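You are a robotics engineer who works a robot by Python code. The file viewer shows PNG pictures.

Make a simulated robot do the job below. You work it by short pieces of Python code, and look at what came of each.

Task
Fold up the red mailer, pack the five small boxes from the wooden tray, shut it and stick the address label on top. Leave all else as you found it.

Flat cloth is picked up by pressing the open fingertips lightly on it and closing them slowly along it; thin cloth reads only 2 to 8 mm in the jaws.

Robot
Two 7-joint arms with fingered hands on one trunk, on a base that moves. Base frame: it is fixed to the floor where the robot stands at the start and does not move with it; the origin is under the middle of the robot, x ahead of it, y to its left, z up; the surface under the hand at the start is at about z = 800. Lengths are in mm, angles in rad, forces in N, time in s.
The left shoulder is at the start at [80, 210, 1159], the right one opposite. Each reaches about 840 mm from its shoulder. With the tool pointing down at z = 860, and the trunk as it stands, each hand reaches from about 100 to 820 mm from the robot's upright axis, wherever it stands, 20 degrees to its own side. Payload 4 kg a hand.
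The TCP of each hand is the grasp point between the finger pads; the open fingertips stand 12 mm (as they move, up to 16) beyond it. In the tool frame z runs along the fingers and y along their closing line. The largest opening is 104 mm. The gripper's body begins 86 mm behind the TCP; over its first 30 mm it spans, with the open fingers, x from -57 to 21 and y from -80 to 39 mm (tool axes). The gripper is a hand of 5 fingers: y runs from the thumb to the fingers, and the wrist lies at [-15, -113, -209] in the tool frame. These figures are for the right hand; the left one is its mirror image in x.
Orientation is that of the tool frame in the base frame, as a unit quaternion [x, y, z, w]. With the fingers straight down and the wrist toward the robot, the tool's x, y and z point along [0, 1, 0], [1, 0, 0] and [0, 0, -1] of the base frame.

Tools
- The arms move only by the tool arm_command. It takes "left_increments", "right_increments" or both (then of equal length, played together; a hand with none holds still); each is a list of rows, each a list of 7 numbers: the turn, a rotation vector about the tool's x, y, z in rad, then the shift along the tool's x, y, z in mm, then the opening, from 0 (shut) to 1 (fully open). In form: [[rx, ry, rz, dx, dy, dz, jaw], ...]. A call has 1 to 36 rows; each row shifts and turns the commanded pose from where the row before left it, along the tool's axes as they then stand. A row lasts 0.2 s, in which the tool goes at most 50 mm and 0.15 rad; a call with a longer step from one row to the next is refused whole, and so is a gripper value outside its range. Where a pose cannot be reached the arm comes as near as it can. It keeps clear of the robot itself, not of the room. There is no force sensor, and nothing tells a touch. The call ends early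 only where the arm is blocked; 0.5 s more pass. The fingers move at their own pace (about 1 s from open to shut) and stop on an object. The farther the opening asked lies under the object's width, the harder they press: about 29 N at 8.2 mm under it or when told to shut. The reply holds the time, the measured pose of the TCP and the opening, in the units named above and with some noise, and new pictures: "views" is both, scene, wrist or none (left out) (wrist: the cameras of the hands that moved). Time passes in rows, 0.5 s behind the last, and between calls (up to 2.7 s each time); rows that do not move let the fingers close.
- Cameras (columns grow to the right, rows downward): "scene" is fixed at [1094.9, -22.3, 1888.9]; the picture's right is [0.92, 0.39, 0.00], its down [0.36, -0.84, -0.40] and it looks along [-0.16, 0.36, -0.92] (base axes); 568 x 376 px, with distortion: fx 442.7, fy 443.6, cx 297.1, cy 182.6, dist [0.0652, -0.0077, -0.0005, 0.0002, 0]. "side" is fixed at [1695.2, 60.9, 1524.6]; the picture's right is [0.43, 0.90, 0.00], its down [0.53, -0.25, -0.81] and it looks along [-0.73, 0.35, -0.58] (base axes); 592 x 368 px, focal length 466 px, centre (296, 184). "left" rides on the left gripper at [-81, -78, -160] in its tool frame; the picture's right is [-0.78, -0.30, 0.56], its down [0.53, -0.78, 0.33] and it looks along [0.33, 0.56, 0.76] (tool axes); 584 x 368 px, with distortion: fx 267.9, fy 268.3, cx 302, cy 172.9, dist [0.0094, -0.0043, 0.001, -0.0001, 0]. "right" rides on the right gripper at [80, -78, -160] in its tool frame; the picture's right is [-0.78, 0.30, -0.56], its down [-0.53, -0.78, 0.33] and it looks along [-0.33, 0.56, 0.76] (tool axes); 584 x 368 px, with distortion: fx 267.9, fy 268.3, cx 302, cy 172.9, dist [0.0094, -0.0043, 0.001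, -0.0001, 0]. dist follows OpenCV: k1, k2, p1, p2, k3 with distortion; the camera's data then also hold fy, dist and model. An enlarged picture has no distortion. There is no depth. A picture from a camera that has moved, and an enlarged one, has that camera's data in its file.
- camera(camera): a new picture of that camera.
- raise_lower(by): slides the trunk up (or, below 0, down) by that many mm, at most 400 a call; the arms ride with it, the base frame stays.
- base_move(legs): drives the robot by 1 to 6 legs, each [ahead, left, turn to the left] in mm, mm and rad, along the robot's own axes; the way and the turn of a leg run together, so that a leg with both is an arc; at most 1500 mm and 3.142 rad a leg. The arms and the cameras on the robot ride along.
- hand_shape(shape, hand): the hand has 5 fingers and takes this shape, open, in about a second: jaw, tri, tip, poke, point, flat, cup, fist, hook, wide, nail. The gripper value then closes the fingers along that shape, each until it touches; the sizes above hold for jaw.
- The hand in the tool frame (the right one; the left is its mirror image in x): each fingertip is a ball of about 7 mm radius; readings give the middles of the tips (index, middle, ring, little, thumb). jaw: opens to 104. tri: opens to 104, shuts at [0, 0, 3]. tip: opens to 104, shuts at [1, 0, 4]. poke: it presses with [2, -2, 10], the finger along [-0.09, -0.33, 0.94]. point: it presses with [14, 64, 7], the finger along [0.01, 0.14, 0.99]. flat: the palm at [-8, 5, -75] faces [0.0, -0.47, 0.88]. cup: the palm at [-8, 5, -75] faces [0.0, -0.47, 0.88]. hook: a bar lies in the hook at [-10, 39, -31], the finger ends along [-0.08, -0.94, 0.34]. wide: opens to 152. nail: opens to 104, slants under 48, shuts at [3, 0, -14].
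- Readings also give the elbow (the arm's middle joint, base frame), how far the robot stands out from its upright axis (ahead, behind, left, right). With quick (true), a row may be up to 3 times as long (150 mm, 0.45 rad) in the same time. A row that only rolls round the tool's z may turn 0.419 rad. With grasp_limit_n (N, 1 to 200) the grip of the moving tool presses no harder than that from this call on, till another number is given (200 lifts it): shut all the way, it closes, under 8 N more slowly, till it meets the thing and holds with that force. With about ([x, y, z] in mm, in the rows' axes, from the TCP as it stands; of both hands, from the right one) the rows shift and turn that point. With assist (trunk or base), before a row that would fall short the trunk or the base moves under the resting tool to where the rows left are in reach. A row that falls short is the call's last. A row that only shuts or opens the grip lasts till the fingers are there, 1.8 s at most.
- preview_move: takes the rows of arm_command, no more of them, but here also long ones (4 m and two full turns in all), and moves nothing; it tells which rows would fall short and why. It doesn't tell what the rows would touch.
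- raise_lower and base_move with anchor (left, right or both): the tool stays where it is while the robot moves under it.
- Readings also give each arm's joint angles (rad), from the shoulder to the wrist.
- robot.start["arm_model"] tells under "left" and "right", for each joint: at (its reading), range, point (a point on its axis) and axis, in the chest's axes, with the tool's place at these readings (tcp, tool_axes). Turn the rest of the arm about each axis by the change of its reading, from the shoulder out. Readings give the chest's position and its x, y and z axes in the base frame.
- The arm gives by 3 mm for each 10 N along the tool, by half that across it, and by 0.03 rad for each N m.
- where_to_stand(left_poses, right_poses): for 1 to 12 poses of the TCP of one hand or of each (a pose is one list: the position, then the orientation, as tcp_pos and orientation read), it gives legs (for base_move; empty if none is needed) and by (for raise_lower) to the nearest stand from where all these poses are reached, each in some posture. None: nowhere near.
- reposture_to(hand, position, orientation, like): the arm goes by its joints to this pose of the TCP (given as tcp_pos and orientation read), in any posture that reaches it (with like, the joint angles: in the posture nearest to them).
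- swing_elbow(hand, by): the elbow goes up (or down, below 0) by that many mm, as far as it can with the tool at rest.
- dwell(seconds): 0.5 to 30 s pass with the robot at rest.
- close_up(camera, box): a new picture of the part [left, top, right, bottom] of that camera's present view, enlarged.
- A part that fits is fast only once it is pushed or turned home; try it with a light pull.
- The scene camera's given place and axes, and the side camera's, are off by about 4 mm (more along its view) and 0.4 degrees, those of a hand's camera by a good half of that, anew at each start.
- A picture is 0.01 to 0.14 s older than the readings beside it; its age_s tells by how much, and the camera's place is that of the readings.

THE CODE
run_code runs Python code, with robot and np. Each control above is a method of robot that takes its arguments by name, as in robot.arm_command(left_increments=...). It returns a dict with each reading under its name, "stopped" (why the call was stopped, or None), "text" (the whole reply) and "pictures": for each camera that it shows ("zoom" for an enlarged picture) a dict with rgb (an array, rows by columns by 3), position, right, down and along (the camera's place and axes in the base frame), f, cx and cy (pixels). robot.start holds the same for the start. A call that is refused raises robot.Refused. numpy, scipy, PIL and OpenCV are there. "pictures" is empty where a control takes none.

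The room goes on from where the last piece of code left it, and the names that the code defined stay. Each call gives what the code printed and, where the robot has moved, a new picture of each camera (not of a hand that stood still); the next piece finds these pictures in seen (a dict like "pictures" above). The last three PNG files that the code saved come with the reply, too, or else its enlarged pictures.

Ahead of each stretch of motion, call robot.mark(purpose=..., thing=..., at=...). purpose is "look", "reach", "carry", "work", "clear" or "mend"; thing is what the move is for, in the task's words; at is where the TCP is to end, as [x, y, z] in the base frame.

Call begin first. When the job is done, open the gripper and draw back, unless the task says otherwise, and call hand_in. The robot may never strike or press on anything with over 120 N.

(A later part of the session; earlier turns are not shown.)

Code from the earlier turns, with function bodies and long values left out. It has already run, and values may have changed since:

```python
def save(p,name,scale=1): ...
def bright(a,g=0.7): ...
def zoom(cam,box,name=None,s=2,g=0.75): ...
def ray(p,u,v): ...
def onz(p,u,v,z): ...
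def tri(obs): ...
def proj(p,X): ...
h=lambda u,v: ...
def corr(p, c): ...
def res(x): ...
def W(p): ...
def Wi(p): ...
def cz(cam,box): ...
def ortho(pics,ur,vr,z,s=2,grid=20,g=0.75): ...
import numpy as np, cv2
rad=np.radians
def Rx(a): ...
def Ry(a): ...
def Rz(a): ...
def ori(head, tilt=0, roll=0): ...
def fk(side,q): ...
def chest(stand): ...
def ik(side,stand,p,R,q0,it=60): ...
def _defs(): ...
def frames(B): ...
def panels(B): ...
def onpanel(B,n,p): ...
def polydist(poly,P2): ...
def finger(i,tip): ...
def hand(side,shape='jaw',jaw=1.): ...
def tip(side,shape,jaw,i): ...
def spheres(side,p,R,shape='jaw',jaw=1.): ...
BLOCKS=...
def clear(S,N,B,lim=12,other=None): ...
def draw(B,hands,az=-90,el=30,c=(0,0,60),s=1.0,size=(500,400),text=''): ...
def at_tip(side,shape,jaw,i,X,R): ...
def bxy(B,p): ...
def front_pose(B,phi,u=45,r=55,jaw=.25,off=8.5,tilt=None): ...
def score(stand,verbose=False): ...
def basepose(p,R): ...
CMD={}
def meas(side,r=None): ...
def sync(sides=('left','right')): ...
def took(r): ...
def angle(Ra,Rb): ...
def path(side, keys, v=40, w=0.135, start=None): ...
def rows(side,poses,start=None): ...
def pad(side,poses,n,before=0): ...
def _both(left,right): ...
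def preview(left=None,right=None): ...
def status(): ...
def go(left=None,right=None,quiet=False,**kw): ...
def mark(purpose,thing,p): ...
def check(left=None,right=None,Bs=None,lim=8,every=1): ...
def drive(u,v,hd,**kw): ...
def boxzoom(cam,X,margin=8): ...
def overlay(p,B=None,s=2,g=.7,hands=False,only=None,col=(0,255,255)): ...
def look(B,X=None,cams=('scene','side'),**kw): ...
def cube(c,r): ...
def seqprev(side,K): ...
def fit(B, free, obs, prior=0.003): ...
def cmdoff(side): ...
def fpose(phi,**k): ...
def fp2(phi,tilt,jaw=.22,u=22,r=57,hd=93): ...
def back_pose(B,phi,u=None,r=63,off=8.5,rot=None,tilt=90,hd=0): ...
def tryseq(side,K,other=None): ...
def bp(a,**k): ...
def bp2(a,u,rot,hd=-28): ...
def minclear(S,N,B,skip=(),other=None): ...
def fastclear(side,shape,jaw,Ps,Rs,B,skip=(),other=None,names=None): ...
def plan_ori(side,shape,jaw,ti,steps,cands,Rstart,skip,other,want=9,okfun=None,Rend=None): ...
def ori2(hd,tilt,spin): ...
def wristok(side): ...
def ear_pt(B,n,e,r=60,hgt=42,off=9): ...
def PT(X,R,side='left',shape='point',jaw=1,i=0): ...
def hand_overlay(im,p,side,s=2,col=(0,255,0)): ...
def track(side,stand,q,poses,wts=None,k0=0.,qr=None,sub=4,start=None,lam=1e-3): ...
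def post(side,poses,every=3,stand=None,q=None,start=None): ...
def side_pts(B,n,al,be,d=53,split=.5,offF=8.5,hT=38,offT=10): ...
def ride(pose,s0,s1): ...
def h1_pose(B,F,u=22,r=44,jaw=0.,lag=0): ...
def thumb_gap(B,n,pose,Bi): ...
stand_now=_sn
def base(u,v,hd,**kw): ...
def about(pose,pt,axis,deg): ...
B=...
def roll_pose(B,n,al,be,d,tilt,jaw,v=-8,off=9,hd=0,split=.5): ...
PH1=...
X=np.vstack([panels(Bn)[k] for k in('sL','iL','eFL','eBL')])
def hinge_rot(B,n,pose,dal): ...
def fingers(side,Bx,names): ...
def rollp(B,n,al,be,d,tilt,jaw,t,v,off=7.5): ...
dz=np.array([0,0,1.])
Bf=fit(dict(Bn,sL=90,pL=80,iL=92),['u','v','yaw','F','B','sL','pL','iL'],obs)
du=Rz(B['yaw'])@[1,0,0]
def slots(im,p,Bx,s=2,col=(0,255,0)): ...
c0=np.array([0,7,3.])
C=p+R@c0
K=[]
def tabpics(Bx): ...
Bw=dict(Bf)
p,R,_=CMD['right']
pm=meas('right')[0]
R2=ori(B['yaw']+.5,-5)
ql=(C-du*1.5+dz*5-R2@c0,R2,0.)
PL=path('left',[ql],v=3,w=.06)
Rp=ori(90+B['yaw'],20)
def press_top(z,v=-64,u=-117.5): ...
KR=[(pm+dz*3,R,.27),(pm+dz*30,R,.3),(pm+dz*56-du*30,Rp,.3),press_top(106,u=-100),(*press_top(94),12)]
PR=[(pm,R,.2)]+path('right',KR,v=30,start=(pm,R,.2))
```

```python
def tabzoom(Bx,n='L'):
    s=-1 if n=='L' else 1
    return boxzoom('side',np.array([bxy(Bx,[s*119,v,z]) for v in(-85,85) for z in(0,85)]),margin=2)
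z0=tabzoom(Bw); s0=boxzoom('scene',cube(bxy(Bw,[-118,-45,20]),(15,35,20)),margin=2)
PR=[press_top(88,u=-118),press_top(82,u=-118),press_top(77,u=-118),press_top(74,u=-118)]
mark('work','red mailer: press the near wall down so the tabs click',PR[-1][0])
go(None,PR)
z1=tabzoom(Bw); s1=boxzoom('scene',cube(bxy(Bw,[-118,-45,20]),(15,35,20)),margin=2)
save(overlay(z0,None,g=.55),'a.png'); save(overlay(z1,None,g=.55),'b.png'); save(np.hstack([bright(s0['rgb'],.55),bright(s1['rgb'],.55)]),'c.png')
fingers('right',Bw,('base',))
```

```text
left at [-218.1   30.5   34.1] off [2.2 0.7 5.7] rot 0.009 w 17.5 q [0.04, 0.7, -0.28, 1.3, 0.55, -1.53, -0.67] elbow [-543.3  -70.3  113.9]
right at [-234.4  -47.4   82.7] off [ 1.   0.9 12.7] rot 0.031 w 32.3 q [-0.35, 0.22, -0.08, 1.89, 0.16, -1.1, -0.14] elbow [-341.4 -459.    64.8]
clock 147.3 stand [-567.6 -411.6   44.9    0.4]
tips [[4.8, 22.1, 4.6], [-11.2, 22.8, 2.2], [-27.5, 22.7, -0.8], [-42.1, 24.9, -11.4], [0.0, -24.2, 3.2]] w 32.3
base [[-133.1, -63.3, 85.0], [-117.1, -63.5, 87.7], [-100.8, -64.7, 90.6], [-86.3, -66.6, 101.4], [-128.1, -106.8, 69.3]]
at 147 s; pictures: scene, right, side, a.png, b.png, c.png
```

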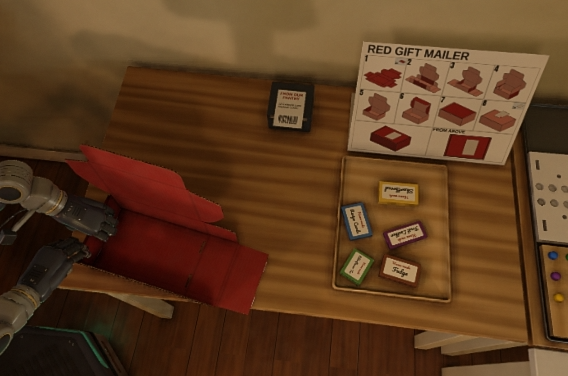

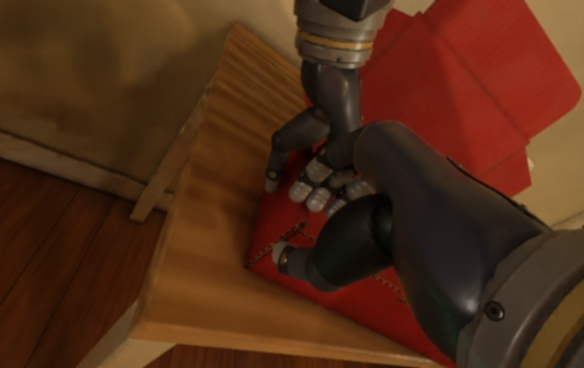

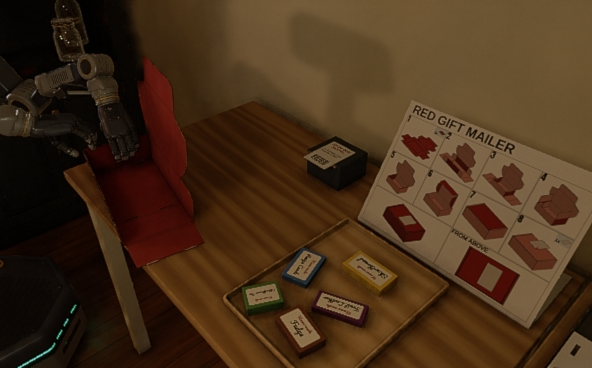

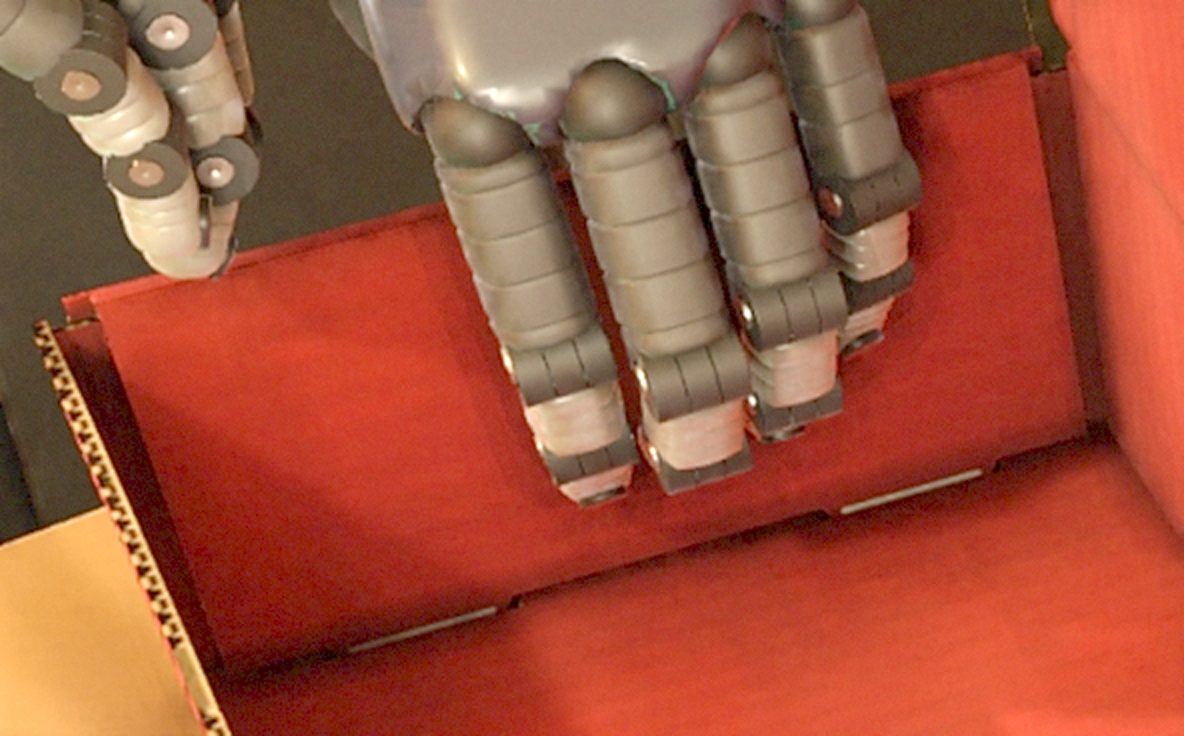

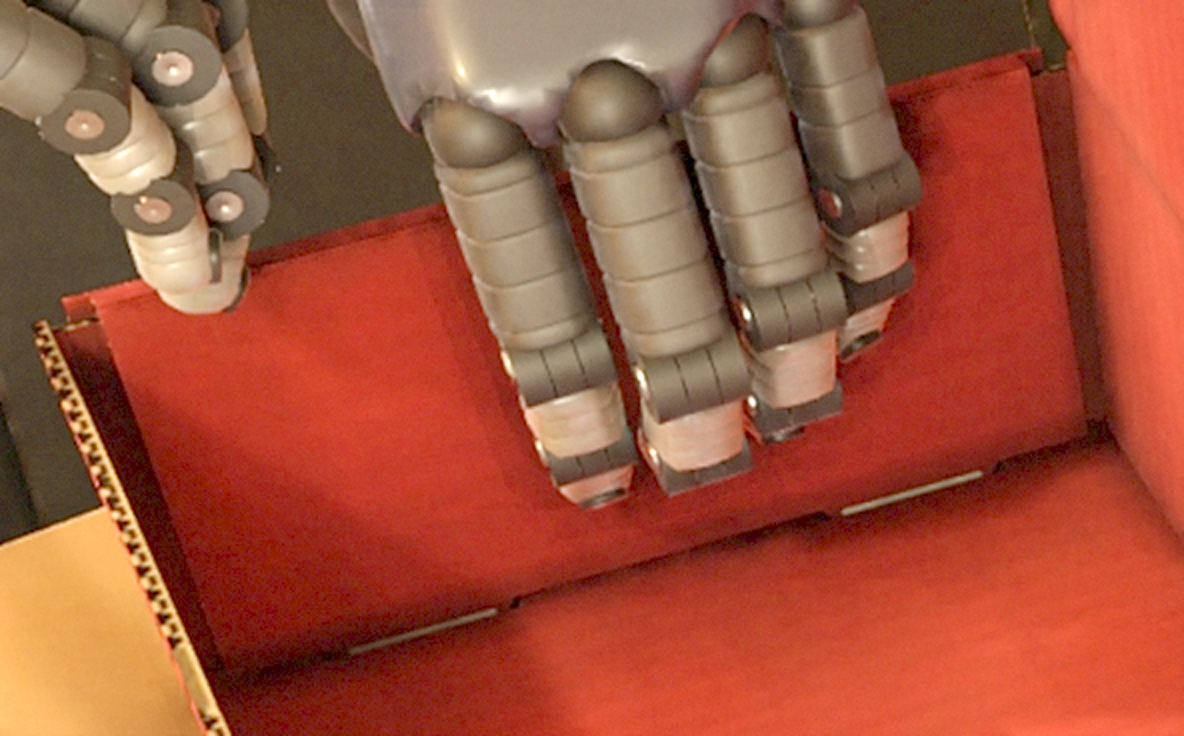

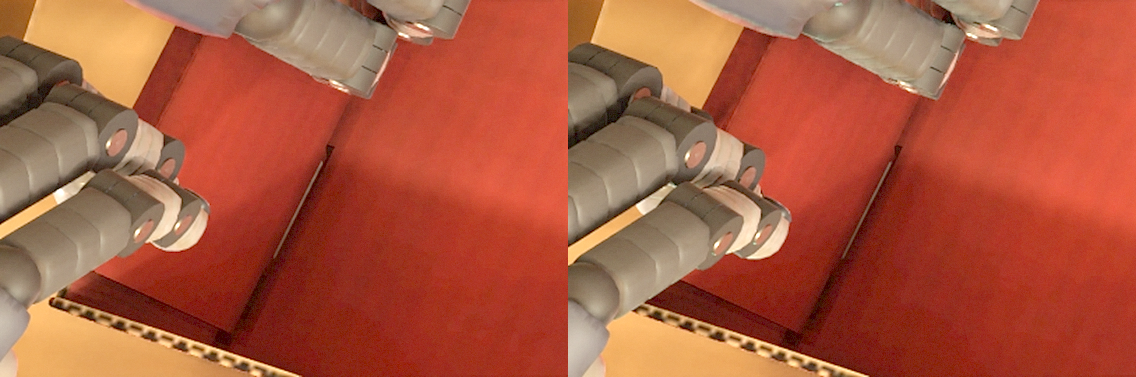

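```python
p,R,_=CMD['right']; dv=Rz(B['yaw'])@[0,1,0]
KR=[(p+dz*25,R,.3,14),(p+dz*62-dv*45+du*10,R,.5)]
PR=path('right',KR,v=30)
pl=meas('left')[0]; Rl=ori(B['yaw']+.5,0); ql=bxy(B,[-121,-6,36])
PL=[CMD['left']]*2+[(pl,CMD['left'][1],.1),((pl+ql)/2+dz*1,Rl,.25),(ql+dz*4,Rl,.36)]
mark('clear','red mailer: near side wall',PL[-1][0])
go(PL,PR)
z1=tabzoom(Bw); s1=boxzoom('scene',cube(bxy(Bw,[-118,-45,20]),(15,35,20)),margin=2)
save(overlay(z1,None,g=.55),'a.png'); save(overlay(s1,None,g=.55),'b.png')
fingers('left',Bw,('sL','iL'))
```

```text
left at [-210.    31.    38.8] off [ 1.   2.1 -1.2] rot 0.003 w 35.3 q [0.04, 0.68, -0.25, 1.33, 0.6, -1.49, -0.69] elbow [-549.   -71.9  115.6]
right at [-234.3  -95.7  132.9] off [ 0.5 -1.3  0.9] rot 0.001 w 49.4 q [-0.3, 0.25, -0.05, 2.11, 0.2, -1.38, -0.16] elbow [-338.4 -454.5   65.8]
clock 149.4 stand [-567.6 -411.6   44.9    0.3]
tips [[-5.5, 26.0, 4.7], [11.4, 25.2, 4.2], [26.6, 26.6, 0.1], [42.8, 28.1, -11.8], [0.4, -26.0, 3.4]] w 35.3
sL [[-158.3, -9.0, 30.5], [-158.8, 7.9, 29.5], [-162.9, 23.1, 30.7], [-174.8, 39.3, 31.8], [-158.9, -3.7, -21.6]]
iL [[-256.4, -9.0, -23.5], [-255.9, 7.9, -22.5], [-251.9, 23.1, -23.8], [-240.0, 39.3, -25.2], [-254.7, -3.7, 28.5]]
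at 149 s; pictures: scene, right, left, side, a.png, b.png
```

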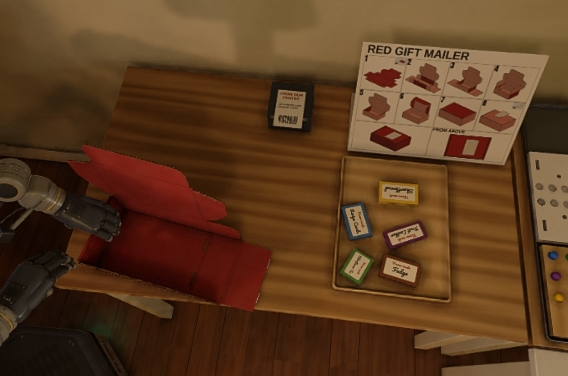

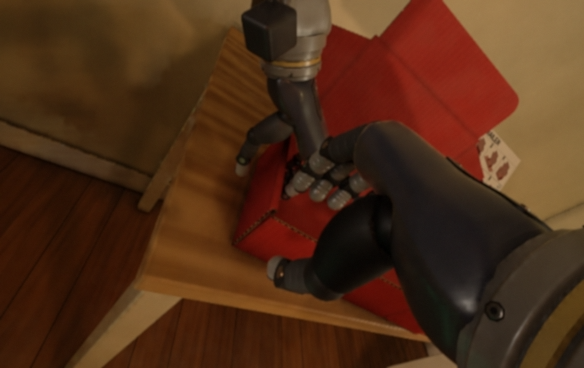

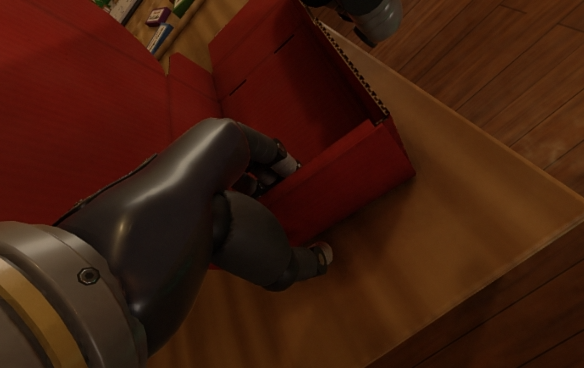

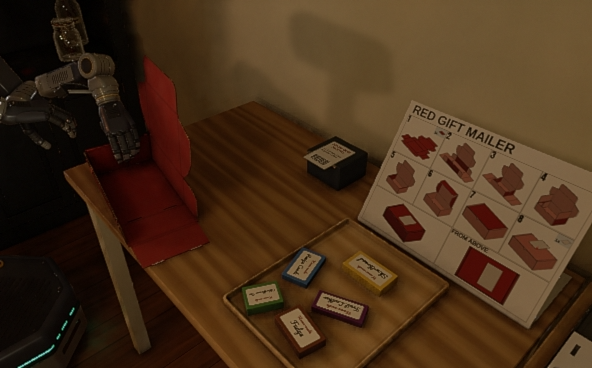

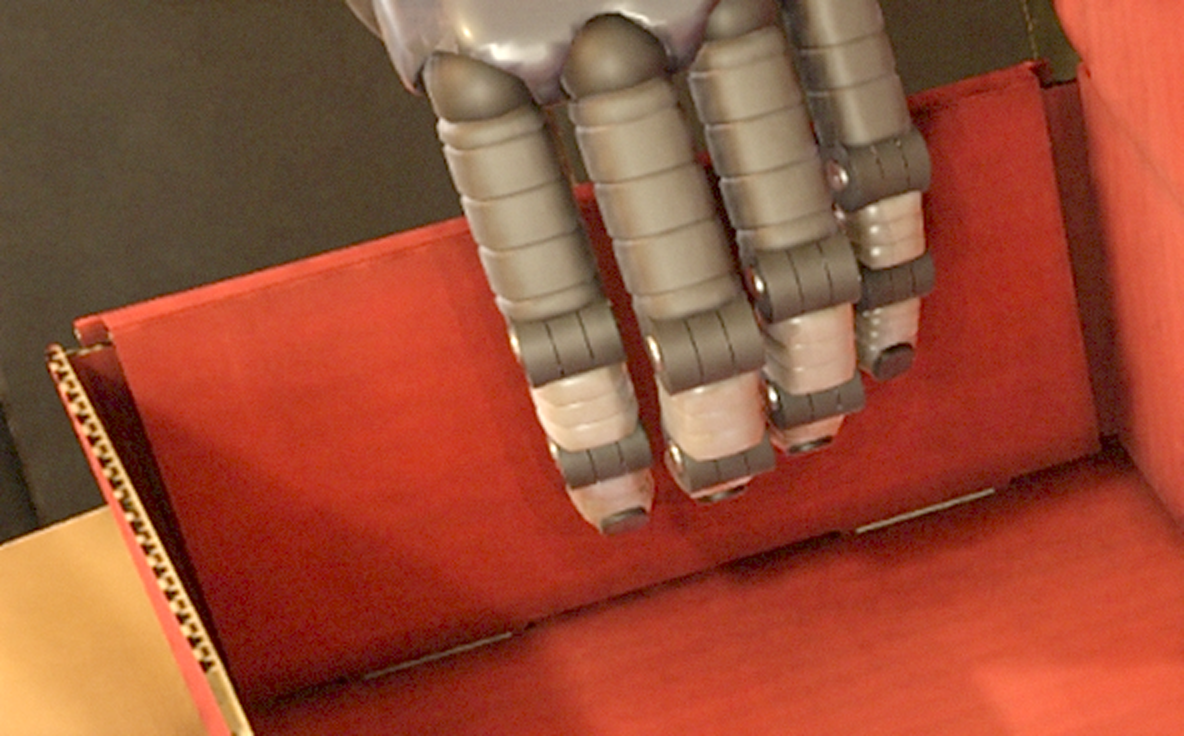

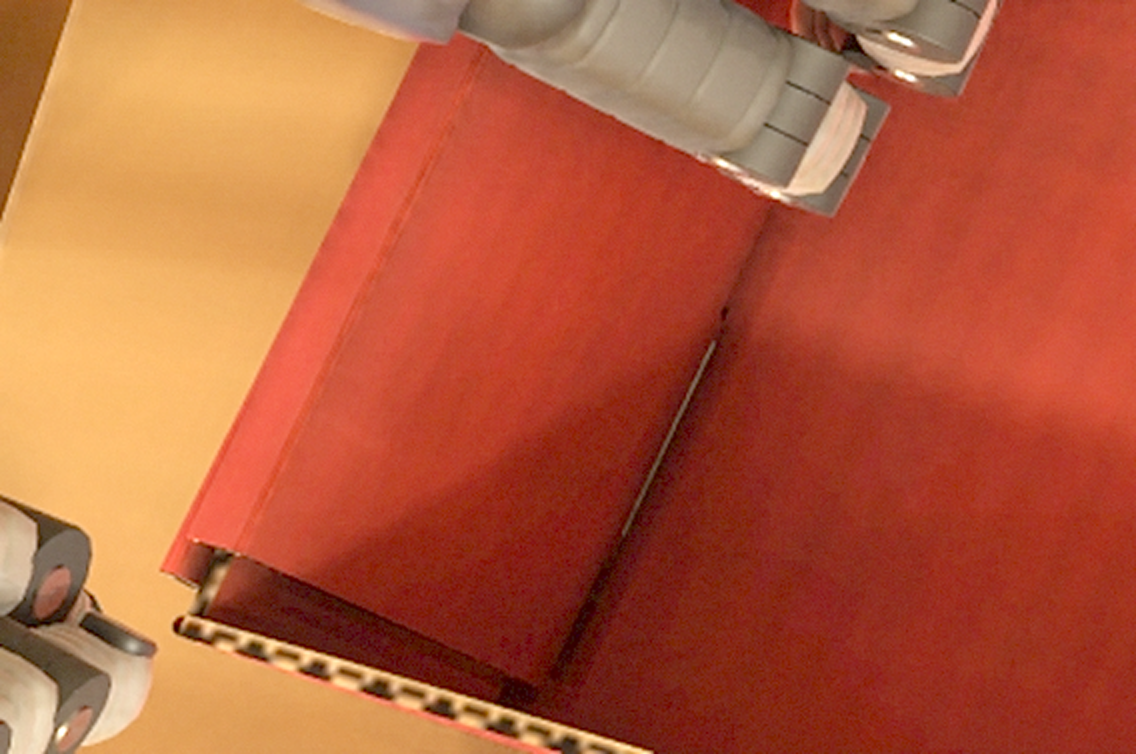

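```python
B.update(sL=90,pL=90,iL=90,eFL=90,eBL=90)
Xb=np.vstack([panels(B)[k] for k in('base','F','B','sR','iR')])
V=look(B,Xb,cams=('scene','side'))
def inbox(B,pose):
    Q=Rz(-B['yaw']); p=Q@(pose[0]-[B['u'],B['v'],0]); R=Q@pose[1]
    hd=np.degrees(np.arctan2(-R[0,0],R[1,0])); tilt=np.degrees(np.arctan2(R[2,1],-R[2,2])); return p.round(1).tolist(),round(hd,1),round(tilt,1),pose[2:]
for k in PH1: print(inbox(B,k))
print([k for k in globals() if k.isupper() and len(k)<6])
```

```text
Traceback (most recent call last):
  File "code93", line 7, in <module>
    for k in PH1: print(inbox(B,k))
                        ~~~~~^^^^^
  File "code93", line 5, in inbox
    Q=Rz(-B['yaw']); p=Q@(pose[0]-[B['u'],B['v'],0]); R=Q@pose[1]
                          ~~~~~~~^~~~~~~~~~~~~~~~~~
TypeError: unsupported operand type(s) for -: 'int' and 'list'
at 149 s; pictures: a.png, b.png
```

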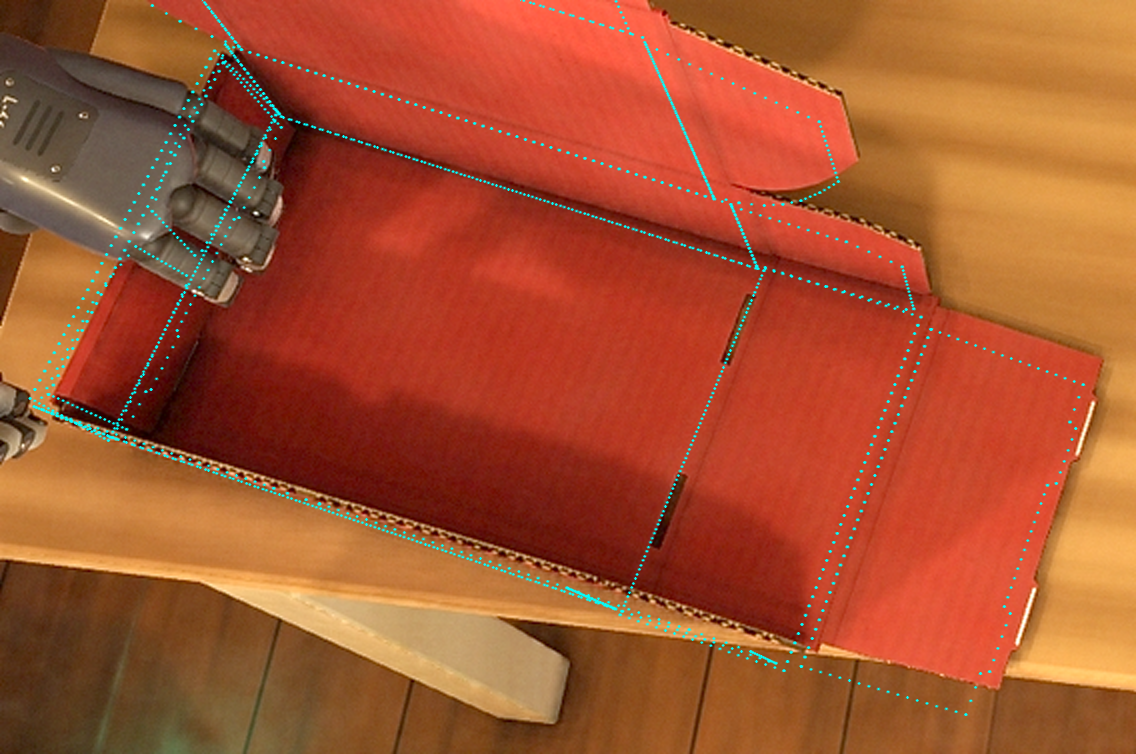

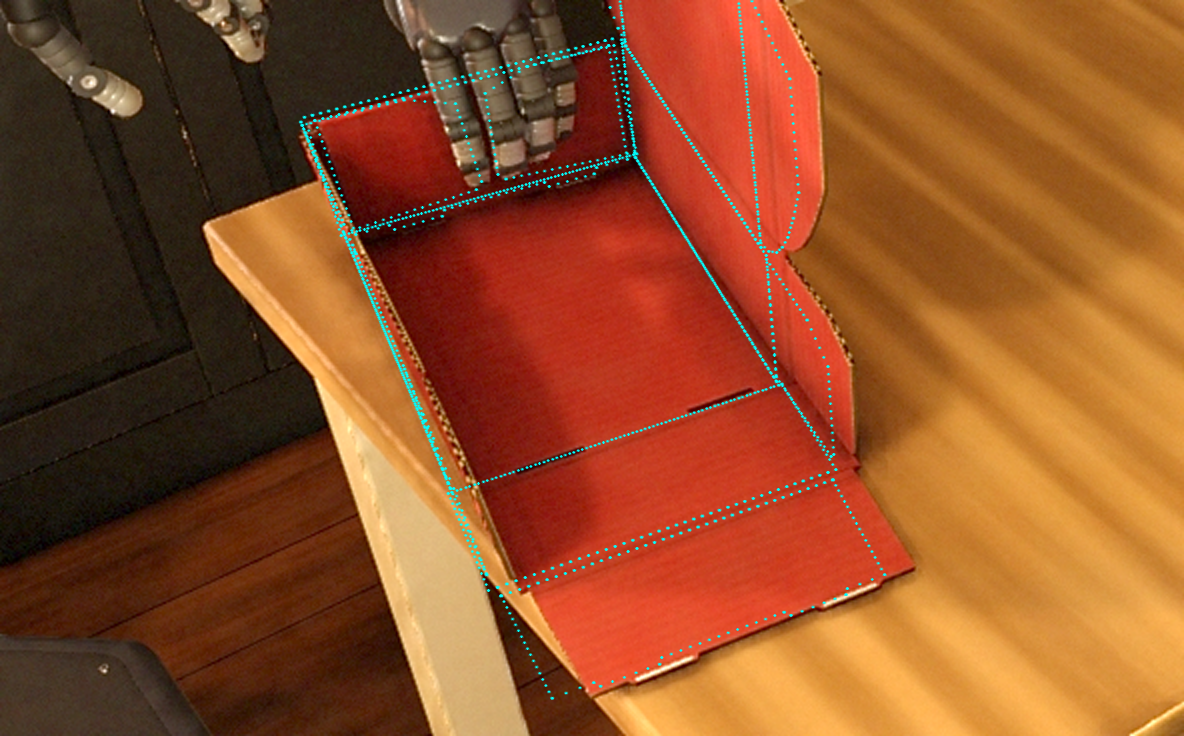

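```python
a,b=V['scene'],V['side']
obs=[(a,'iR',(284,76,1.5),(1103,359)),(a,'iR',(284,-76,1.5),(999,688)),(a,'sR',(202.5,83,1.5),(937,296)),(a,'sR',(202.5,-83,1.5),(817,651)),
(b,'iR',(284,76,1.5),(914,568)),(b,'iR',(284,-76,1.5),(591,694)),(b,'sR',(202.5,83,1.5),(859,465)),(a,'base',(119,43,1.5),(739,328)),(a,'base',(119,-43,1.5),(668,511)),
(a,'sL',(-202.5,-83,-1.5),(54,397)),(a,'F',(-122.3,-158,0),(59,413)),(b,'F',(-122.3,-158,0),(303,135)),(a,'eBR',(199.5,141,0),(921,245)),(b,'eBR',(199.5,141,0),(852,360)),
(a,'wR',(182,287,0),(843,96)),(a,'wR',(182,228,0),(859,158)),(a,'lid',(114.5,317.3,0),(667,13))]
Bf=fit(B,['u','v','yaw','F','B','lid','eBR'],obs); B.update(Bf)
print(PH1)
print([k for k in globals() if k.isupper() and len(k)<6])
for f in('side_pts','ear_pt'): pass
print(open('/dev/null').read())
import glob; print(glob.glob('*'))
```

```text
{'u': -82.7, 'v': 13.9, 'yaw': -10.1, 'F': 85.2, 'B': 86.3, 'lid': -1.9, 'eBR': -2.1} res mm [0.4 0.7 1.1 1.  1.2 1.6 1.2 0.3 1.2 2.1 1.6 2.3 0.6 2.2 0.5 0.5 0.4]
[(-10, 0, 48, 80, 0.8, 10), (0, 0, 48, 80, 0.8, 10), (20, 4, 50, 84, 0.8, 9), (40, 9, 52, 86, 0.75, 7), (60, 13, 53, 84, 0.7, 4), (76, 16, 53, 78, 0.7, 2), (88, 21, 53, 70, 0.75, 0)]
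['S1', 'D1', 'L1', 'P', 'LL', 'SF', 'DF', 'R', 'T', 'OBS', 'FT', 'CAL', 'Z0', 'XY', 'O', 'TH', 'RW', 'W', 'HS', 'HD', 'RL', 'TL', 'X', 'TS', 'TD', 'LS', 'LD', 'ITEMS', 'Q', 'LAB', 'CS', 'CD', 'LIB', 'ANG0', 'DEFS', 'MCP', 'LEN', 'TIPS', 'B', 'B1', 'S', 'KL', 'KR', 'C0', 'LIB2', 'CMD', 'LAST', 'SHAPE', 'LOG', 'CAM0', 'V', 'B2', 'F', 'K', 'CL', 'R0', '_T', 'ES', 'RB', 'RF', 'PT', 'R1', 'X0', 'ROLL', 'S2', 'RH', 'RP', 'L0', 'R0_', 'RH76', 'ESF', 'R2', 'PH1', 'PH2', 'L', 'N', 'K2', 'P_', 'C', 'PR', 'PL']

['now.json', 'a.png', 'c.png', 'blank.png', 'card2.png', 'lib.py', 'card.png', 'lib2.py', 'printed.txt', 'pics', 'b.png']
at 149 s; pictures: none, as the robot has not moved
```

```python
Bt=dict(B,u=70,v=0,yaw=-30,eBR=0,F=85.5)
S3=(150,-625,93,0)
S0=stand_now()
def front_pinch(Bx,u=-24,r=44,jaw=0.,dz=0,back=0):
    X=onpanel(Bx,'F',(u,-81.3-r,0)); R=ori(90+Bx['yaw'],90-Bx['F']); return (X-R@np.array([0,-1+back,3.+dz]),R,jaw)
def oriR(Bx,hd,tilt,spin): return Rz(Bx['yaw'])@ori(180-hd,tilt)@Rz(-spin)
def RPT(X,R): return (at_tip('right','point',1,0,X,R),R,1)
Lpre=front_pinch(B,jaw=.45,dz=85,back=45)
RF=oriR(Bt,10,35,0)
Rpre=RPT(bxy(Bt,[215,-175,125]),RF)
L0,R0_=ride(Lpre,S3,S0),ride(Rpre,S3,S0)
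print('now',CMD['left'][0],'->',L0[0],inbox(dict(B,yaw=0),L0)); print('now',CMD['right'][0],'->',R0_[0],inbox(dict(B,yaw=0),R0_))
def arc(s0,s1,n=12):
    u0,v0,h0,_=s0; th=rad(s1[2]-h0); d=(Rz(-h0)@[s1[0]-u0,s1[1]-v0,0])[:2]
    M=lambda t:np.array([[np.sin(t),np.cos(t)-1],[1-np.cos(t),np.sin(t)]])/th
    d=np.linalg.solve(M(th),d); return [(*(np.array([u0,v0])+(Rz(h0)[:2,:2]@M(th*f)@d)),h0+np.degrees(th*f),0) for f in np.linspace(0,1,n+1)]
for s in arc(S0,S3):
    l,r=ride(Lpre,S3,s),ride(Rpre,S3,s)
    print(np.round(s[:3]),'leg',round(np.hypot(s[0]+240,s[1]+50)),l[0].round(),clear(*spheres('left',l[0],l[1],'jaw',.45),B,40),r[0].round(),clear(*spheres('right',r[0],r[1],'jaw',1),B,40))
```

```text
now [-211.   29.   40.] -> [-375.6  136.9  129.7] ([-292.9, 122.9, 129.7], np.float64(31.8), np.float64(4.8), (0.45,))
now [-234.8  -94.4  132. ] -> [-266.9 -233.6   87.3] ([-184.2, -247.6, 87.3], np.float64(91.9), np.float64(35.0), (1,))
[-568. -412.   45.] leg 488 [-376.  137.  129.] {} [-267. -234.   87.] {}
[-517. -452.   49.] leg 488 [-364.  109.  129.] {} [-230. -253.   87.] {}
[-465. -488.   53.] leg 492 [-351.   82.  129.] {} [-192. -270.   87.] {}
[-409. -521.   57.] leg 500 [-336.   56.  129.] {} [-152. -284.   87.] {}
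[-352. -550.   61.] leg 512 [-319.   31.  129.] {} [-112. -295.   87.] {}
[-292. -574.   65.] leg 527 [-300.    7.  129.] {} [ -71. -304.   87.] {}
[-232. -595.   69.] leg 545 [-280.  -16.  129.] {} [ -29. -310.   87.] {}
[-169. -611.   73.] leg 565 [-258.  -37.  129.] {} [  12. -312.   87.] {}
[-106. -623.   77.] leg 588 [-235.  -56.  129.] {} [  54. -312.   87.] {}
[ -42. -630.   81.] leg 613 [-210.  -74.  129.] {} [  96. -309.   87.] {}
[  22. -633.   85.] leg 639 [-185.  -90.  129.] {} [ 137. -303.   87.] {}
[  86. -631.   89.] leg 666 [-158. -104.  129.] {} [ 178. -294.   87.] {}
[ 150. -625.   93.] leg 695 [-130. -116.  129.] {} [ 218. -282.   87.] {}
at 149 s; pictures: none, as the robot has not moved
```

```python
p,R,_=CMD['left']
PL=path('left',[(p+dz*45,R,.4),(p+dz*78-du*20,ori(-3,2),.45),(L0[0],L0[1],.45)],v=42)
PR=path('right',[(R0_[0],R0_[1],1.)],v=25)
check(PL,PR,B,lim=10)
qL=post('left',PL); qR=post('right',PR); print(len(PL),len(PR))
print('--- at the new stand: left')
Lg=front_pinch(B); Lt=front_pinch(Bt)
PL2=path('left',[front_pinch(B,jaw=.45,dz=55),front_pinch(B,jaw=.4),Lg,Lt],start=Lpre)
qL2=post('left',PL2,stand=S3,q=qL,start=Lpre)
print('--- right ears')
def ear_keys(Bx,n,es,Rs,r=60,hgt=42):
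    out=[];Bs=[]
    for e,R in zip(es,Rs):
        X_,Bi=ear_pt(Bx,n,e,r,hgt); out.append(RPT(X_,R)); Bs.append(Bi)
    return out,Bs
es=[-25,0,30,60,90,120,140,155]
KF,BsF=ear_keys(Bt,'eFR',es,[RF]*8)
oth=spheres('left',Lt[0],Lt[1],'jaw',0)
for e,k,Bi in zip(es,KF,BsF):
    Bi=dict(Bi,eFR=max(e,0)); print(e,k[0].round(),clear(*spheres('right',k[0],k[1],'point',1),Bi,10,other=oth))
qR2=post('right',path('right',KF,start=Rpre),stand=S3,q=qR,start=Rpre)
Bt2=dict(Bt,eFR=81)
Rs=[oriR(Bt,np.interp(e,[0,155],[-20,10]),45,np.interp(e,[0,155],[-12,-4])) for e in es]
KB,BsB=ear_keys(Bt2,'eBR',es,Rs)
for e,k,Bi in zip(es,KB,BsB):
    Bi=dict(Bi,eBR=max(e,0)); print(e,k[0].round(),clear(*spheres('right',k[0],k[1],'point',1),Bi,10,other=oth))
qR3=post('right',path('right',KB,start=KF[-1]),stand=S3,q=qR2,start=KF[-1])
```

```text
0 left [-211.    29.    76.4] {'pL': (9.5, 'indextip'), 'iL': (8.5, 'indextip')}
  left 0 [0.05, 0.74, -0.24, 1.35, 0.61, -1.57, -0.65] elbow [-536.  -67.  125.] wrist [-319.   66.  286.] err 0.0
  left 3 [0.11, 0.67, -0.19, 1.65, 0.49, -1.67, -0.39] elbow [-555.  -74.  113.] wrist [-383.   47.  327.] err 0.0
  left 6 [0.25, 0.57, -0.11, 1.81, 0.37, -1.71, -0.3] elbow [-587.  -82.   98.] wrist [-463.   65.  330.] err 0.0
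  left 7 [0.32, 0.56, -0.07, 1.83, 0.35, -1.71, -0.31] elbow [-596.  -80.   96.] wrist [-494.   81.  329.] err 0.0
  right 0 [-0.28, 0.13, -0.03, 2.16, 0.29, -1.3, -0.24] elbow [-352. -489.   59.] wrist [-255. -303.  274.] err 0.0
  right 3 [-0.15, -0.27, 0.12, 2.3, 0.75, -1.09, -0.69] elbow [-423. -584.   75.] wrist [-250. -391.  226.] err 0.0
  right 5 [-0.09, -0.5, 0.27, 2.29, 1.19, -1.07, -1.1] elbow [-469. -626.  104.] wrist [-245. -446.  194.] err 0.0
8 6
--- at the new stand: left
  left 0 [0.29, 0.6, -0.08, 1.7, 0.33, -1.61, -0.3] elbow [-115. -413.  102.] wrist [-162. -208.  317.] err 0.0
  left 3 [0.27, 0.5, -0.09, 1.57, 0.32, -1.39, -0.35] elbow [-104. -439.   87.] wrist [-159. -191.  248.] err 0.0
  left 6 [0.27, 0.51, -0.1, 1.55, 0.38, -1.4, -0.43] elbow [-106. -435.   89.] wrist [-157. -185.  248.] err 0.0
  left 9 [0.11, 0.54, -0.2, 1.52, 0.42, -1.39, -0.42] elbow [ -88. -422.   93.] wrist [ -70. -165.  248.] err 0.0
--- right ears
-25 [ 210. -212.    3.] {}
0 [ 231. -195.    5.] {'eFR': (0.3, 'index2')}
30 [ 243. -167.    7.] {'eFR': (0.5, 'indextip')}
60 [ 240. -136.    9.] {'eFR': (0.5, 'indextip')}
90 [ 221. -110.   10.] {'eFR': (0.5, 'indextip')}
120 [192. -98.  10.] {'eFR': (0.5, 'indextip')}
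140 [171. -98.   9.] {'eFR': (0.5, 'indextip')}
155 [ 156. -103.    8.] {'F': (4.4, 'thumb2'), 'eFR': (0.5, 'indextip')}
  right 0 [-0.11, -0.45, 0.23, 2.12, 1.21, -1.0, -1.21] elbow [ 377. -682.   96.] wrist [ 386. -386.  152.] err 0.0
  right 3 [-0.11, -0.22, 0.3, 1.85, 1.23, -1.06, -1.3] elbow [ 365. -619.   70.] wrist [ 401. -323.  111.] err 0.0
  right 6 [-0.12, 0.1, 0.32, 1.6, 1.11, -1.1, -1.25] elbow [ 349. -527.   59.] wrist [ 392. -235.  116.] err 0.0
  right 8 [-0.24, 0.11, 0.22, 1.58, 1.03, -0.9, -1.14] elbow [ 349. -524.   59.] wrist [ 329. -229.  114.] err 0.0
-25 [324.   7.  -6.] {'table': (1.1, 'thumb1')}
0 [320. -18.  -5.] {'eBR': (0.5, 'indextip'), 'table': (2.6, 'thumb1')}
30 [301. -47.  -3.] {'eBR': (0.5, 'indextip'), 'iR': (1.2, 'thumb1'), 'table': (4.2, 'thumb1')}
60 [272. -62.  -1.] {'eBR': (0.5, 'indextip'), 'iR': (2.4, 'thumb1'), 'table': (6.6, 'thumb1')}
90 [240. -61.  -0.] {'eBR': (0.5, 'indextip'), 'sR': (8.5, 'thumb2'), 'pR': (8.1, 'thumb2'), 'iR': (2.8, 'thumb1'), 'table': (8.1, 'thumb1')}
120 [213. -45.  -0.] {'eBR': (0.5, 'indextip'), 'sR': (2.3, 'thumb1'), 'pR': (2.3, 'thumb1'), 'iR': (3.4, 'thumb1'), 'table': (5.3, 'thumb1')}
140 [202. -29.  -1.] {'eBR': (0.5, 'indextip'), 'sR': (1.4, 'thumb1'), 'pR': (6.0, 'thumb1'), 'iR': (7.9, 'thumb1'), 'table': (4.4, 'thumb1')}
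155 [199. -14.  -2.] {'base': (7.5, 'thumb2'), 'B': (4.1, 'ring1'), 'eBR': (0.5, 'indextip'), 'sR': (0.5, 'thumb1'), 'pR': (8.4, 'thumb1'), 'table': (3.5, 'thumb1')}
  right 0 [-0.14, 0.24, 0.29, 1.42, 1.11, -1.07, -1.28] elbow [ 342. -485.   63.] wrist [ 371. -189.  107.] err 0.0
  right 3 [0.13, 0.58, 0.34, 0.92, 1.15, -1.39, -1.55] elbow [ 363. -388.   98.] wrist [ 470. -107.   88.] err 0.0
  right 6 [0.33, 0.86, 0.32, 0.41, 1.12, -1.52, -1.77] elbow [ 410. -328.  148.] wrist [529. -63.  72.] err 0.0
  right 9 [0.4, 0.98, 0.31, 0.13, 1.11, -1.59, -1.89] elbow [ 434. -309.  177.] wrist [546. -55.  62.] err 0.0
  right 12 [0.17, 0.5, 0.4, 0.96, 1.24, -1.55, -1.59] elbow [ 365. -408.   87.] wrist [ 497. -139.   65.] err 0.0
  right 15 [-0.07, 0.32, 0.4, 1.2, 1.32, -1.2, -1.52] elbow [ 340. -460.   69.] wrist [ 417. -169.   67.] err 0.0
  right 17 [-0.16, 0.35, 0.39, 1.16, 1.33, -0.97, -1.53] elbow [ 332. -453.   71.] wrist [ 379. -156.   65.] err 0.0
at 149 s; pictures: none, as the robot has not moved
```

```python
BLOCKS['tray']=([369,-36,0],[643,316,27])
S3=(160,-580,93,0)
def wristok2(side,S):
    u,v,hd,lift=S; sh=np.array([u,v,359+lift])+Rz(hd)@[80,210 if side=='left' else -210,0]
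    def f(Ps,Rs):
        w=Ps+Rs@np.array([15 if side=='left' else -15,-113,-209.]); d=np.linalg.norm(w-sh,axis=1); ax=Rs@np.array([0,.604,.797]); c=((w-sh)*ax).sum(1)/d
        return (d>565)*3+(d<300)*3+np.clip(.25-c,0,None)*6
    return f
cands=[((hd,t,sp),oriR(Bt,hd,t,sp)) for hd in range(-30,71,10) for t in range(0,51,10) for sp in range(-40,41,10)]
es=[-20,0,30,60,90,120,140,155]
stF=[ear_pt(Bt,'eFR',e,62,48) for e in es]; stF[0]=(stF[0][0],Bt)
skip=('indextip','index3')
RsF=plan_ori('right','point',1,0,stF,cands,RF,skip,oth,want=9,okfun=wristok2('right',S3))
stB=[ear_pt(Bt2,'eBR',e,62,48) for e in es]; stB[0]=(stB[0][0],Bt2)
RsB=plan_ori('right','point',1,0,stB,cands,RsF[-1],skip,oth,want=9,okfun=wristok2('right',S3))
```

```text
[((40, 50, 20), 35.0), ((40, 50, 20), 7.6), ((40, 50, 20), 9.9), ((20, 40, 10), 11.9), ((0, 40, 0), 12.8), ((-10, 40, -10), 12.4), ((-20, 40, -20), 11.4), ((-20, 40, -20), 9.3)]
[((-30, 30, -40), 10.2), ((-30, 30, -40), 2.7), ((-30, 30, -40), 7.2), ((-20, 30, -30), 9.5), ((-10, 30, -20), 10.3), ((0, 30, -10), 9.5), ((10, 40, 0), 10.1), ((20, 40, 0), 9.4)]
at 149 s; pictures: none, as the robot has not moved
```

```python
def ear_plan(Bx,n,tab,r=62,hgt=48):
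    K=[];Bs=[]
    for e,hd,t,sp in tab:
        X_,Bi=ear_pt(Bx,n,e,r,hgt); K.append(RPT(X_,oriR(Bx,hd,t,sp))); Bs.append(dict(Bi,**{n:max(e,0)}))
    return K,Bs
TF=[(-18,25,45,12),(0,25,45,12),(30,22,44,10),(60,14,42,6),(90,4,40,0),(120,-6,40,-6),(140,-12,40,-12),(155,-16,40,-16)]
TB=[(-20,-30,30,-40),(0,-30,30,-40),(30,-27,30,-37),(60,-20,30,-30),(90,-10,30,-20),(120,0,32,-10),(140,8,36,-3),(155,15,38,0)]
KF,BsF=ear_plan(Bt,'eFR',TF); KB,BsB=ear_plan(Bt2,'eBR',TB)
for K_,Bs in((KF,BsF),(KB,BsB)):
    for k,Bi in zip(K_,Bs): print(k[0].round(),clear(*spheres('right',k[0],k[1],'point',1),Bi,10,other=oth))
Rpre=RPT(bxy(Bt,[200,-150,110]),KF[0][1])
L0,R0_=ride(Lpre,S3,S0),ride(Rpre,S3,S0)
print(L0[0],R0_[0],inbox(dict(B,yaw=0),R0_))
PR=path('right',[(R0_[0],R0_[1],1.)],v=25); qR=post('right',PR,every=9)
q=post('right',path('right',KF,start=Rpre),stand=S3,q=qR,start=Rpre)
q=post('right',path('right',KB,start=KF[-1]),stand=S3,q=q,start=KF[-1],every=4)
Bt3=dict(Bt,eFR=81,eBR=81)
print('side')
KS=[]
for al,be,d,tilt,jaw,hd in [(-10,0,48,80,.7,10),(0,0,48,80,.7,10),(20,4,50,84,.7,9),(40,9,52,86,.7,7),(60,13,53,84,.7,4),(76,16,53,78,.7,2),(84,24,53,70,.7,0),(84,50,50,58,.7,0),(83,78,47,44,.7,0),(84,105,45,32,.62,0),(86,135,46,18,.55,0),(88,150,47,11,.45,0),(90,162,48,5,.33,0),(90,170,48,2,.2,0),(90,178,48,0,.1,0)]:
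    k,Bi=roll_pose(Bt3,'R',al,be,d,tilt,jaw,v=-8,off=8.5,hd=hd); KS.append(k); Bi=dict(Bi,sR=max(al,0))
    print(al,be,k[0].round(),thumb_gap(Bt3,'R',k,Bi),clear(*spheres('right',k[0],k[1],'jaw',jaw),Bi,7,other=oth))
q=post('right',path('right',KS,start=KB[-1]),stand=S3,q=q,start=KB[-1],every=4)
```

```text
[ 215. -206.    4.] {}
[ 229. -193.    5.] {'eFR': (0.5, 'indextip')}
[ 242. -163.    8.] {'eFR': (0.5, 'indextip')}
[ 239. -129.   10.] {'eFR': (0.5, 'indextip')}
[ 221. -102.   12.] {'eFR': (0.5, 'indextip')}
[191. -87.  11.] {'eFR': (0.5, 'indextip')}
[169. -89.  10.] {'eFR': (0.5, 'indextip')}
[153. -95.   9.] {'eFR': (0.5, 'indextip')}
[331. -21.  17.] {}
[327. -42.  19.] {'eBR': (0.5, 'indextip')}
[307. -68.  20.] {'eBR': (0.5, 'indextip')}
[277. -79.  20.] {'eBR': (0.5, 'indextip')}
[245. -74.  20.] {'eBR': (0.5, 'indextip')}
[219. -53.  17.] {'eBR': (0.5, 'indextip')}
[207. -32.  13.] {'eBR': (0.5, 'indextip')}
[201. -18.  11.] {'B': (5.6, 'ring1'), 'eBR': (0.5, 'indextip'), 'wR': (7.8, 'ring1')}
[-415.8  114.3  129.7] [-284.5 -231.5   66.8] ([-201.8, -245.5, 66.8], np.float64(85.4), np.float64(44.4), (1,))
  right 0 [-0.3, 0.11, -0.05, 2.17, 0.23, -1.24, -0.22] elbow [-356. -495.   59.] wrist [-264. -301.  269.] err 0.0
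  right 6 [-0.56, -0.82, 0.25, 2.2, 1.78, -0.32, -1.79] elbow [-419. -732.  168.] wrist [-298. -459.  138.] err 0.0
  right 0 [-0.49, -0.71, 0.24, 2.04, 1.88, -0.41, -1.94] elbow [ 472. -673.  144.] wrist [ 375. -393.   96.] err 0.0
  right 3 [-0.72, -0.45, 0.65, 1.83, 1.68, -0.64, -1.62] elbow [ 459. -602.   95.] wrist [ 410. -306.   85.] err 0.0
  right 6 [-0.78, 0.26, 1.11, 1.49, 1.1, -1.39, -1.4] elbow [ 306. -459.   67.] wrist [ 391. -172.   97.] err 0.0
  right 7 [-0.83, 0.28, 1.09, 1.47, 1.07, -1.37, -1.31] elbow [ 300. -458.   68.] wrist [ 364. -165.   96.] err 0.0
  right 0 [-0.62, 0.39, 1.07, 1.39, 0.96, -1.52, -1.33] elbow [ 288. -419.   78.] wrist [ 402. -142.  102.] err 0.0
  right 4 [-0.16, 0.63, 0.95, 1.17, 0.68, -1.74, -1.35] elbow [ 316. -330.  110.] wrist [500. -93. 128.] err 0.0
  right 8 [-0.09, 0.68, 0.91, 1.17, 0.57, -1.79, -1.25] elbow [ 326. -317.  118.] wrist [519. -89. 151.] err 0.0
  right 12 [-0.5, 0.38, 1.04, 1.55, 0.8, -1.62, -1.16] elbow [ 299. -413.   77.] wrist [ 448. -162.  147.] err 0.0
  right 16 [-0.74, 0.32, 1.06, 1.49, 0.94, -1.17, -1.33] elbow [ 295. -443.   71.] wrist [ 379. -158.  114.] err 0.0
  right 17 [-0.8, 0.3, 1.07, 1.48, 0.97, -1.05, -1.35] elbow [ 296. -451.   70.] wrist [ 366. -161.  106.] err 0.0
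side
-10 0 [ 294. -141.  -72.] (145, np.float64(107.4)) {'iR': (3.1, 'middle2')}
0 0 [ 297. -143.  -49.] (148, np.float64(84.7)) {'iR': (-9.4, 'index2')}
20 4 [ 292. -139.    0.] (114, np.float64(80.3)) {'iR': (-5.0, 'middle2')}
40 9 [ 270. -126.   46.] (86, np.float64(61.7)) {'iR': (-0.1, 'indextip')}
60 13 [ 238. -107.   80.] (67, np.float64(38.6)) {'iR': (0.2, 'indextip')}
76 16 [208. -89.  95.] (59, np.float64(22.7)) {'iR': (0.4, 'middletip')}
84 24 [190. -78.  98.] (57, np.float64(14.9)) {'iR': (-0.0, 'middletip')}
84 50 [178. -71.  92.] (54, np.float64(9.8)) {'iR': (-0.0, 'middletip')}
83 78 [173. -69.  80.] (49, np.float64(12.8)) {'iR': (-0.0, 'middletip')}
84 105 [168. -66.  67.] (44, np.float64(11.3)) {'iR': (0.0, 'middletip')}
86 135 [170. -67.  50.] (37, np.float64(15.9)) {'iR': (-0.0, 'middletip')}
88 150 [170. -67.  43.] (34, np.float64(14.1)) {'iR': (0.0, 'middletip')}
90 162 [170. -67.  39.] (32, np.float64(9.9)) {'eFR': (2.4, 'thumbtip'), 'iR': (0.0, 'middletip')}
90 170 [170. -67.  37.] (32, np.float64(2.6)) {'eFR': (-4.9, 'thumbtip'), 'eBR': (6.8, 'thumbtip'), 'sR': (4.1, 'thumbtip'), 'iR': (0.0, 'middletip')}
90 178 [171. -67.  35.] (31, np.float64(-1.3)) {'eFR': (-8.3, 'thumbtip'), 'eBR': (6.3, 'thumbtip'), 'sR': (0.2, 'thumbtip'), 'iR': (0.0, 'middletip')}
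  right 0 [-0.89, 0.11, 1.15, 1.42, 1.35, -0.99, -1.59] elbow [ 336. -490.   60.] wrist [ 396. -196.   50.] err 0.0
  right 4 [-0.72, 0.08, 1.36, 0.92, 1.82, -1.59, -2.23] elbow [ 340. -491.   60.] wrist [ 468. -273. -103.] err 0.0
  right 8 [-0.77, 0.11, 1.45, 0.97, 1.96, -1.77, -2.14] elbow [ 332. -485.   60.] wrist [ 472. -265.  -89.] err 0.0
  right 12 [-0.97, 0.17, 1.37, 1.33, 1.91, -1.44, -1.87] elbow [ 318. -484.   62.] wrist [ 413. -202.   20.] err 0.0
  right 16 [-0.83, 0.27, 1.16, 1.56, 1.32, -1.33, -1.47] elbow [ 299. -459.   68.] wrist [ 388. -176.  118.] err 0.0
  right 20 [-0.74, 0.42, 0.96, 1.65, 0.73, -1.45, -1.17] elbow [ 276. -424.   81.] wrist [ 351. -154.  190.] err 0.0
  right 24 [-0.68, 0.59, 0.75, 1.56, 0.22, -1.62, -1.0] elbow [ 253. -385.  102.] wrist [ 290. -119.  238.] err 0.0
  right 25 [-0.67, 0.63, 0.72, 1.52, 0.14, -1.65, -0.97] elbow [ 249. -377.  107.] wrist [ 276. -111.  244.] err 0.0
at 149 s; pictures: none, as the robot has not moved
```

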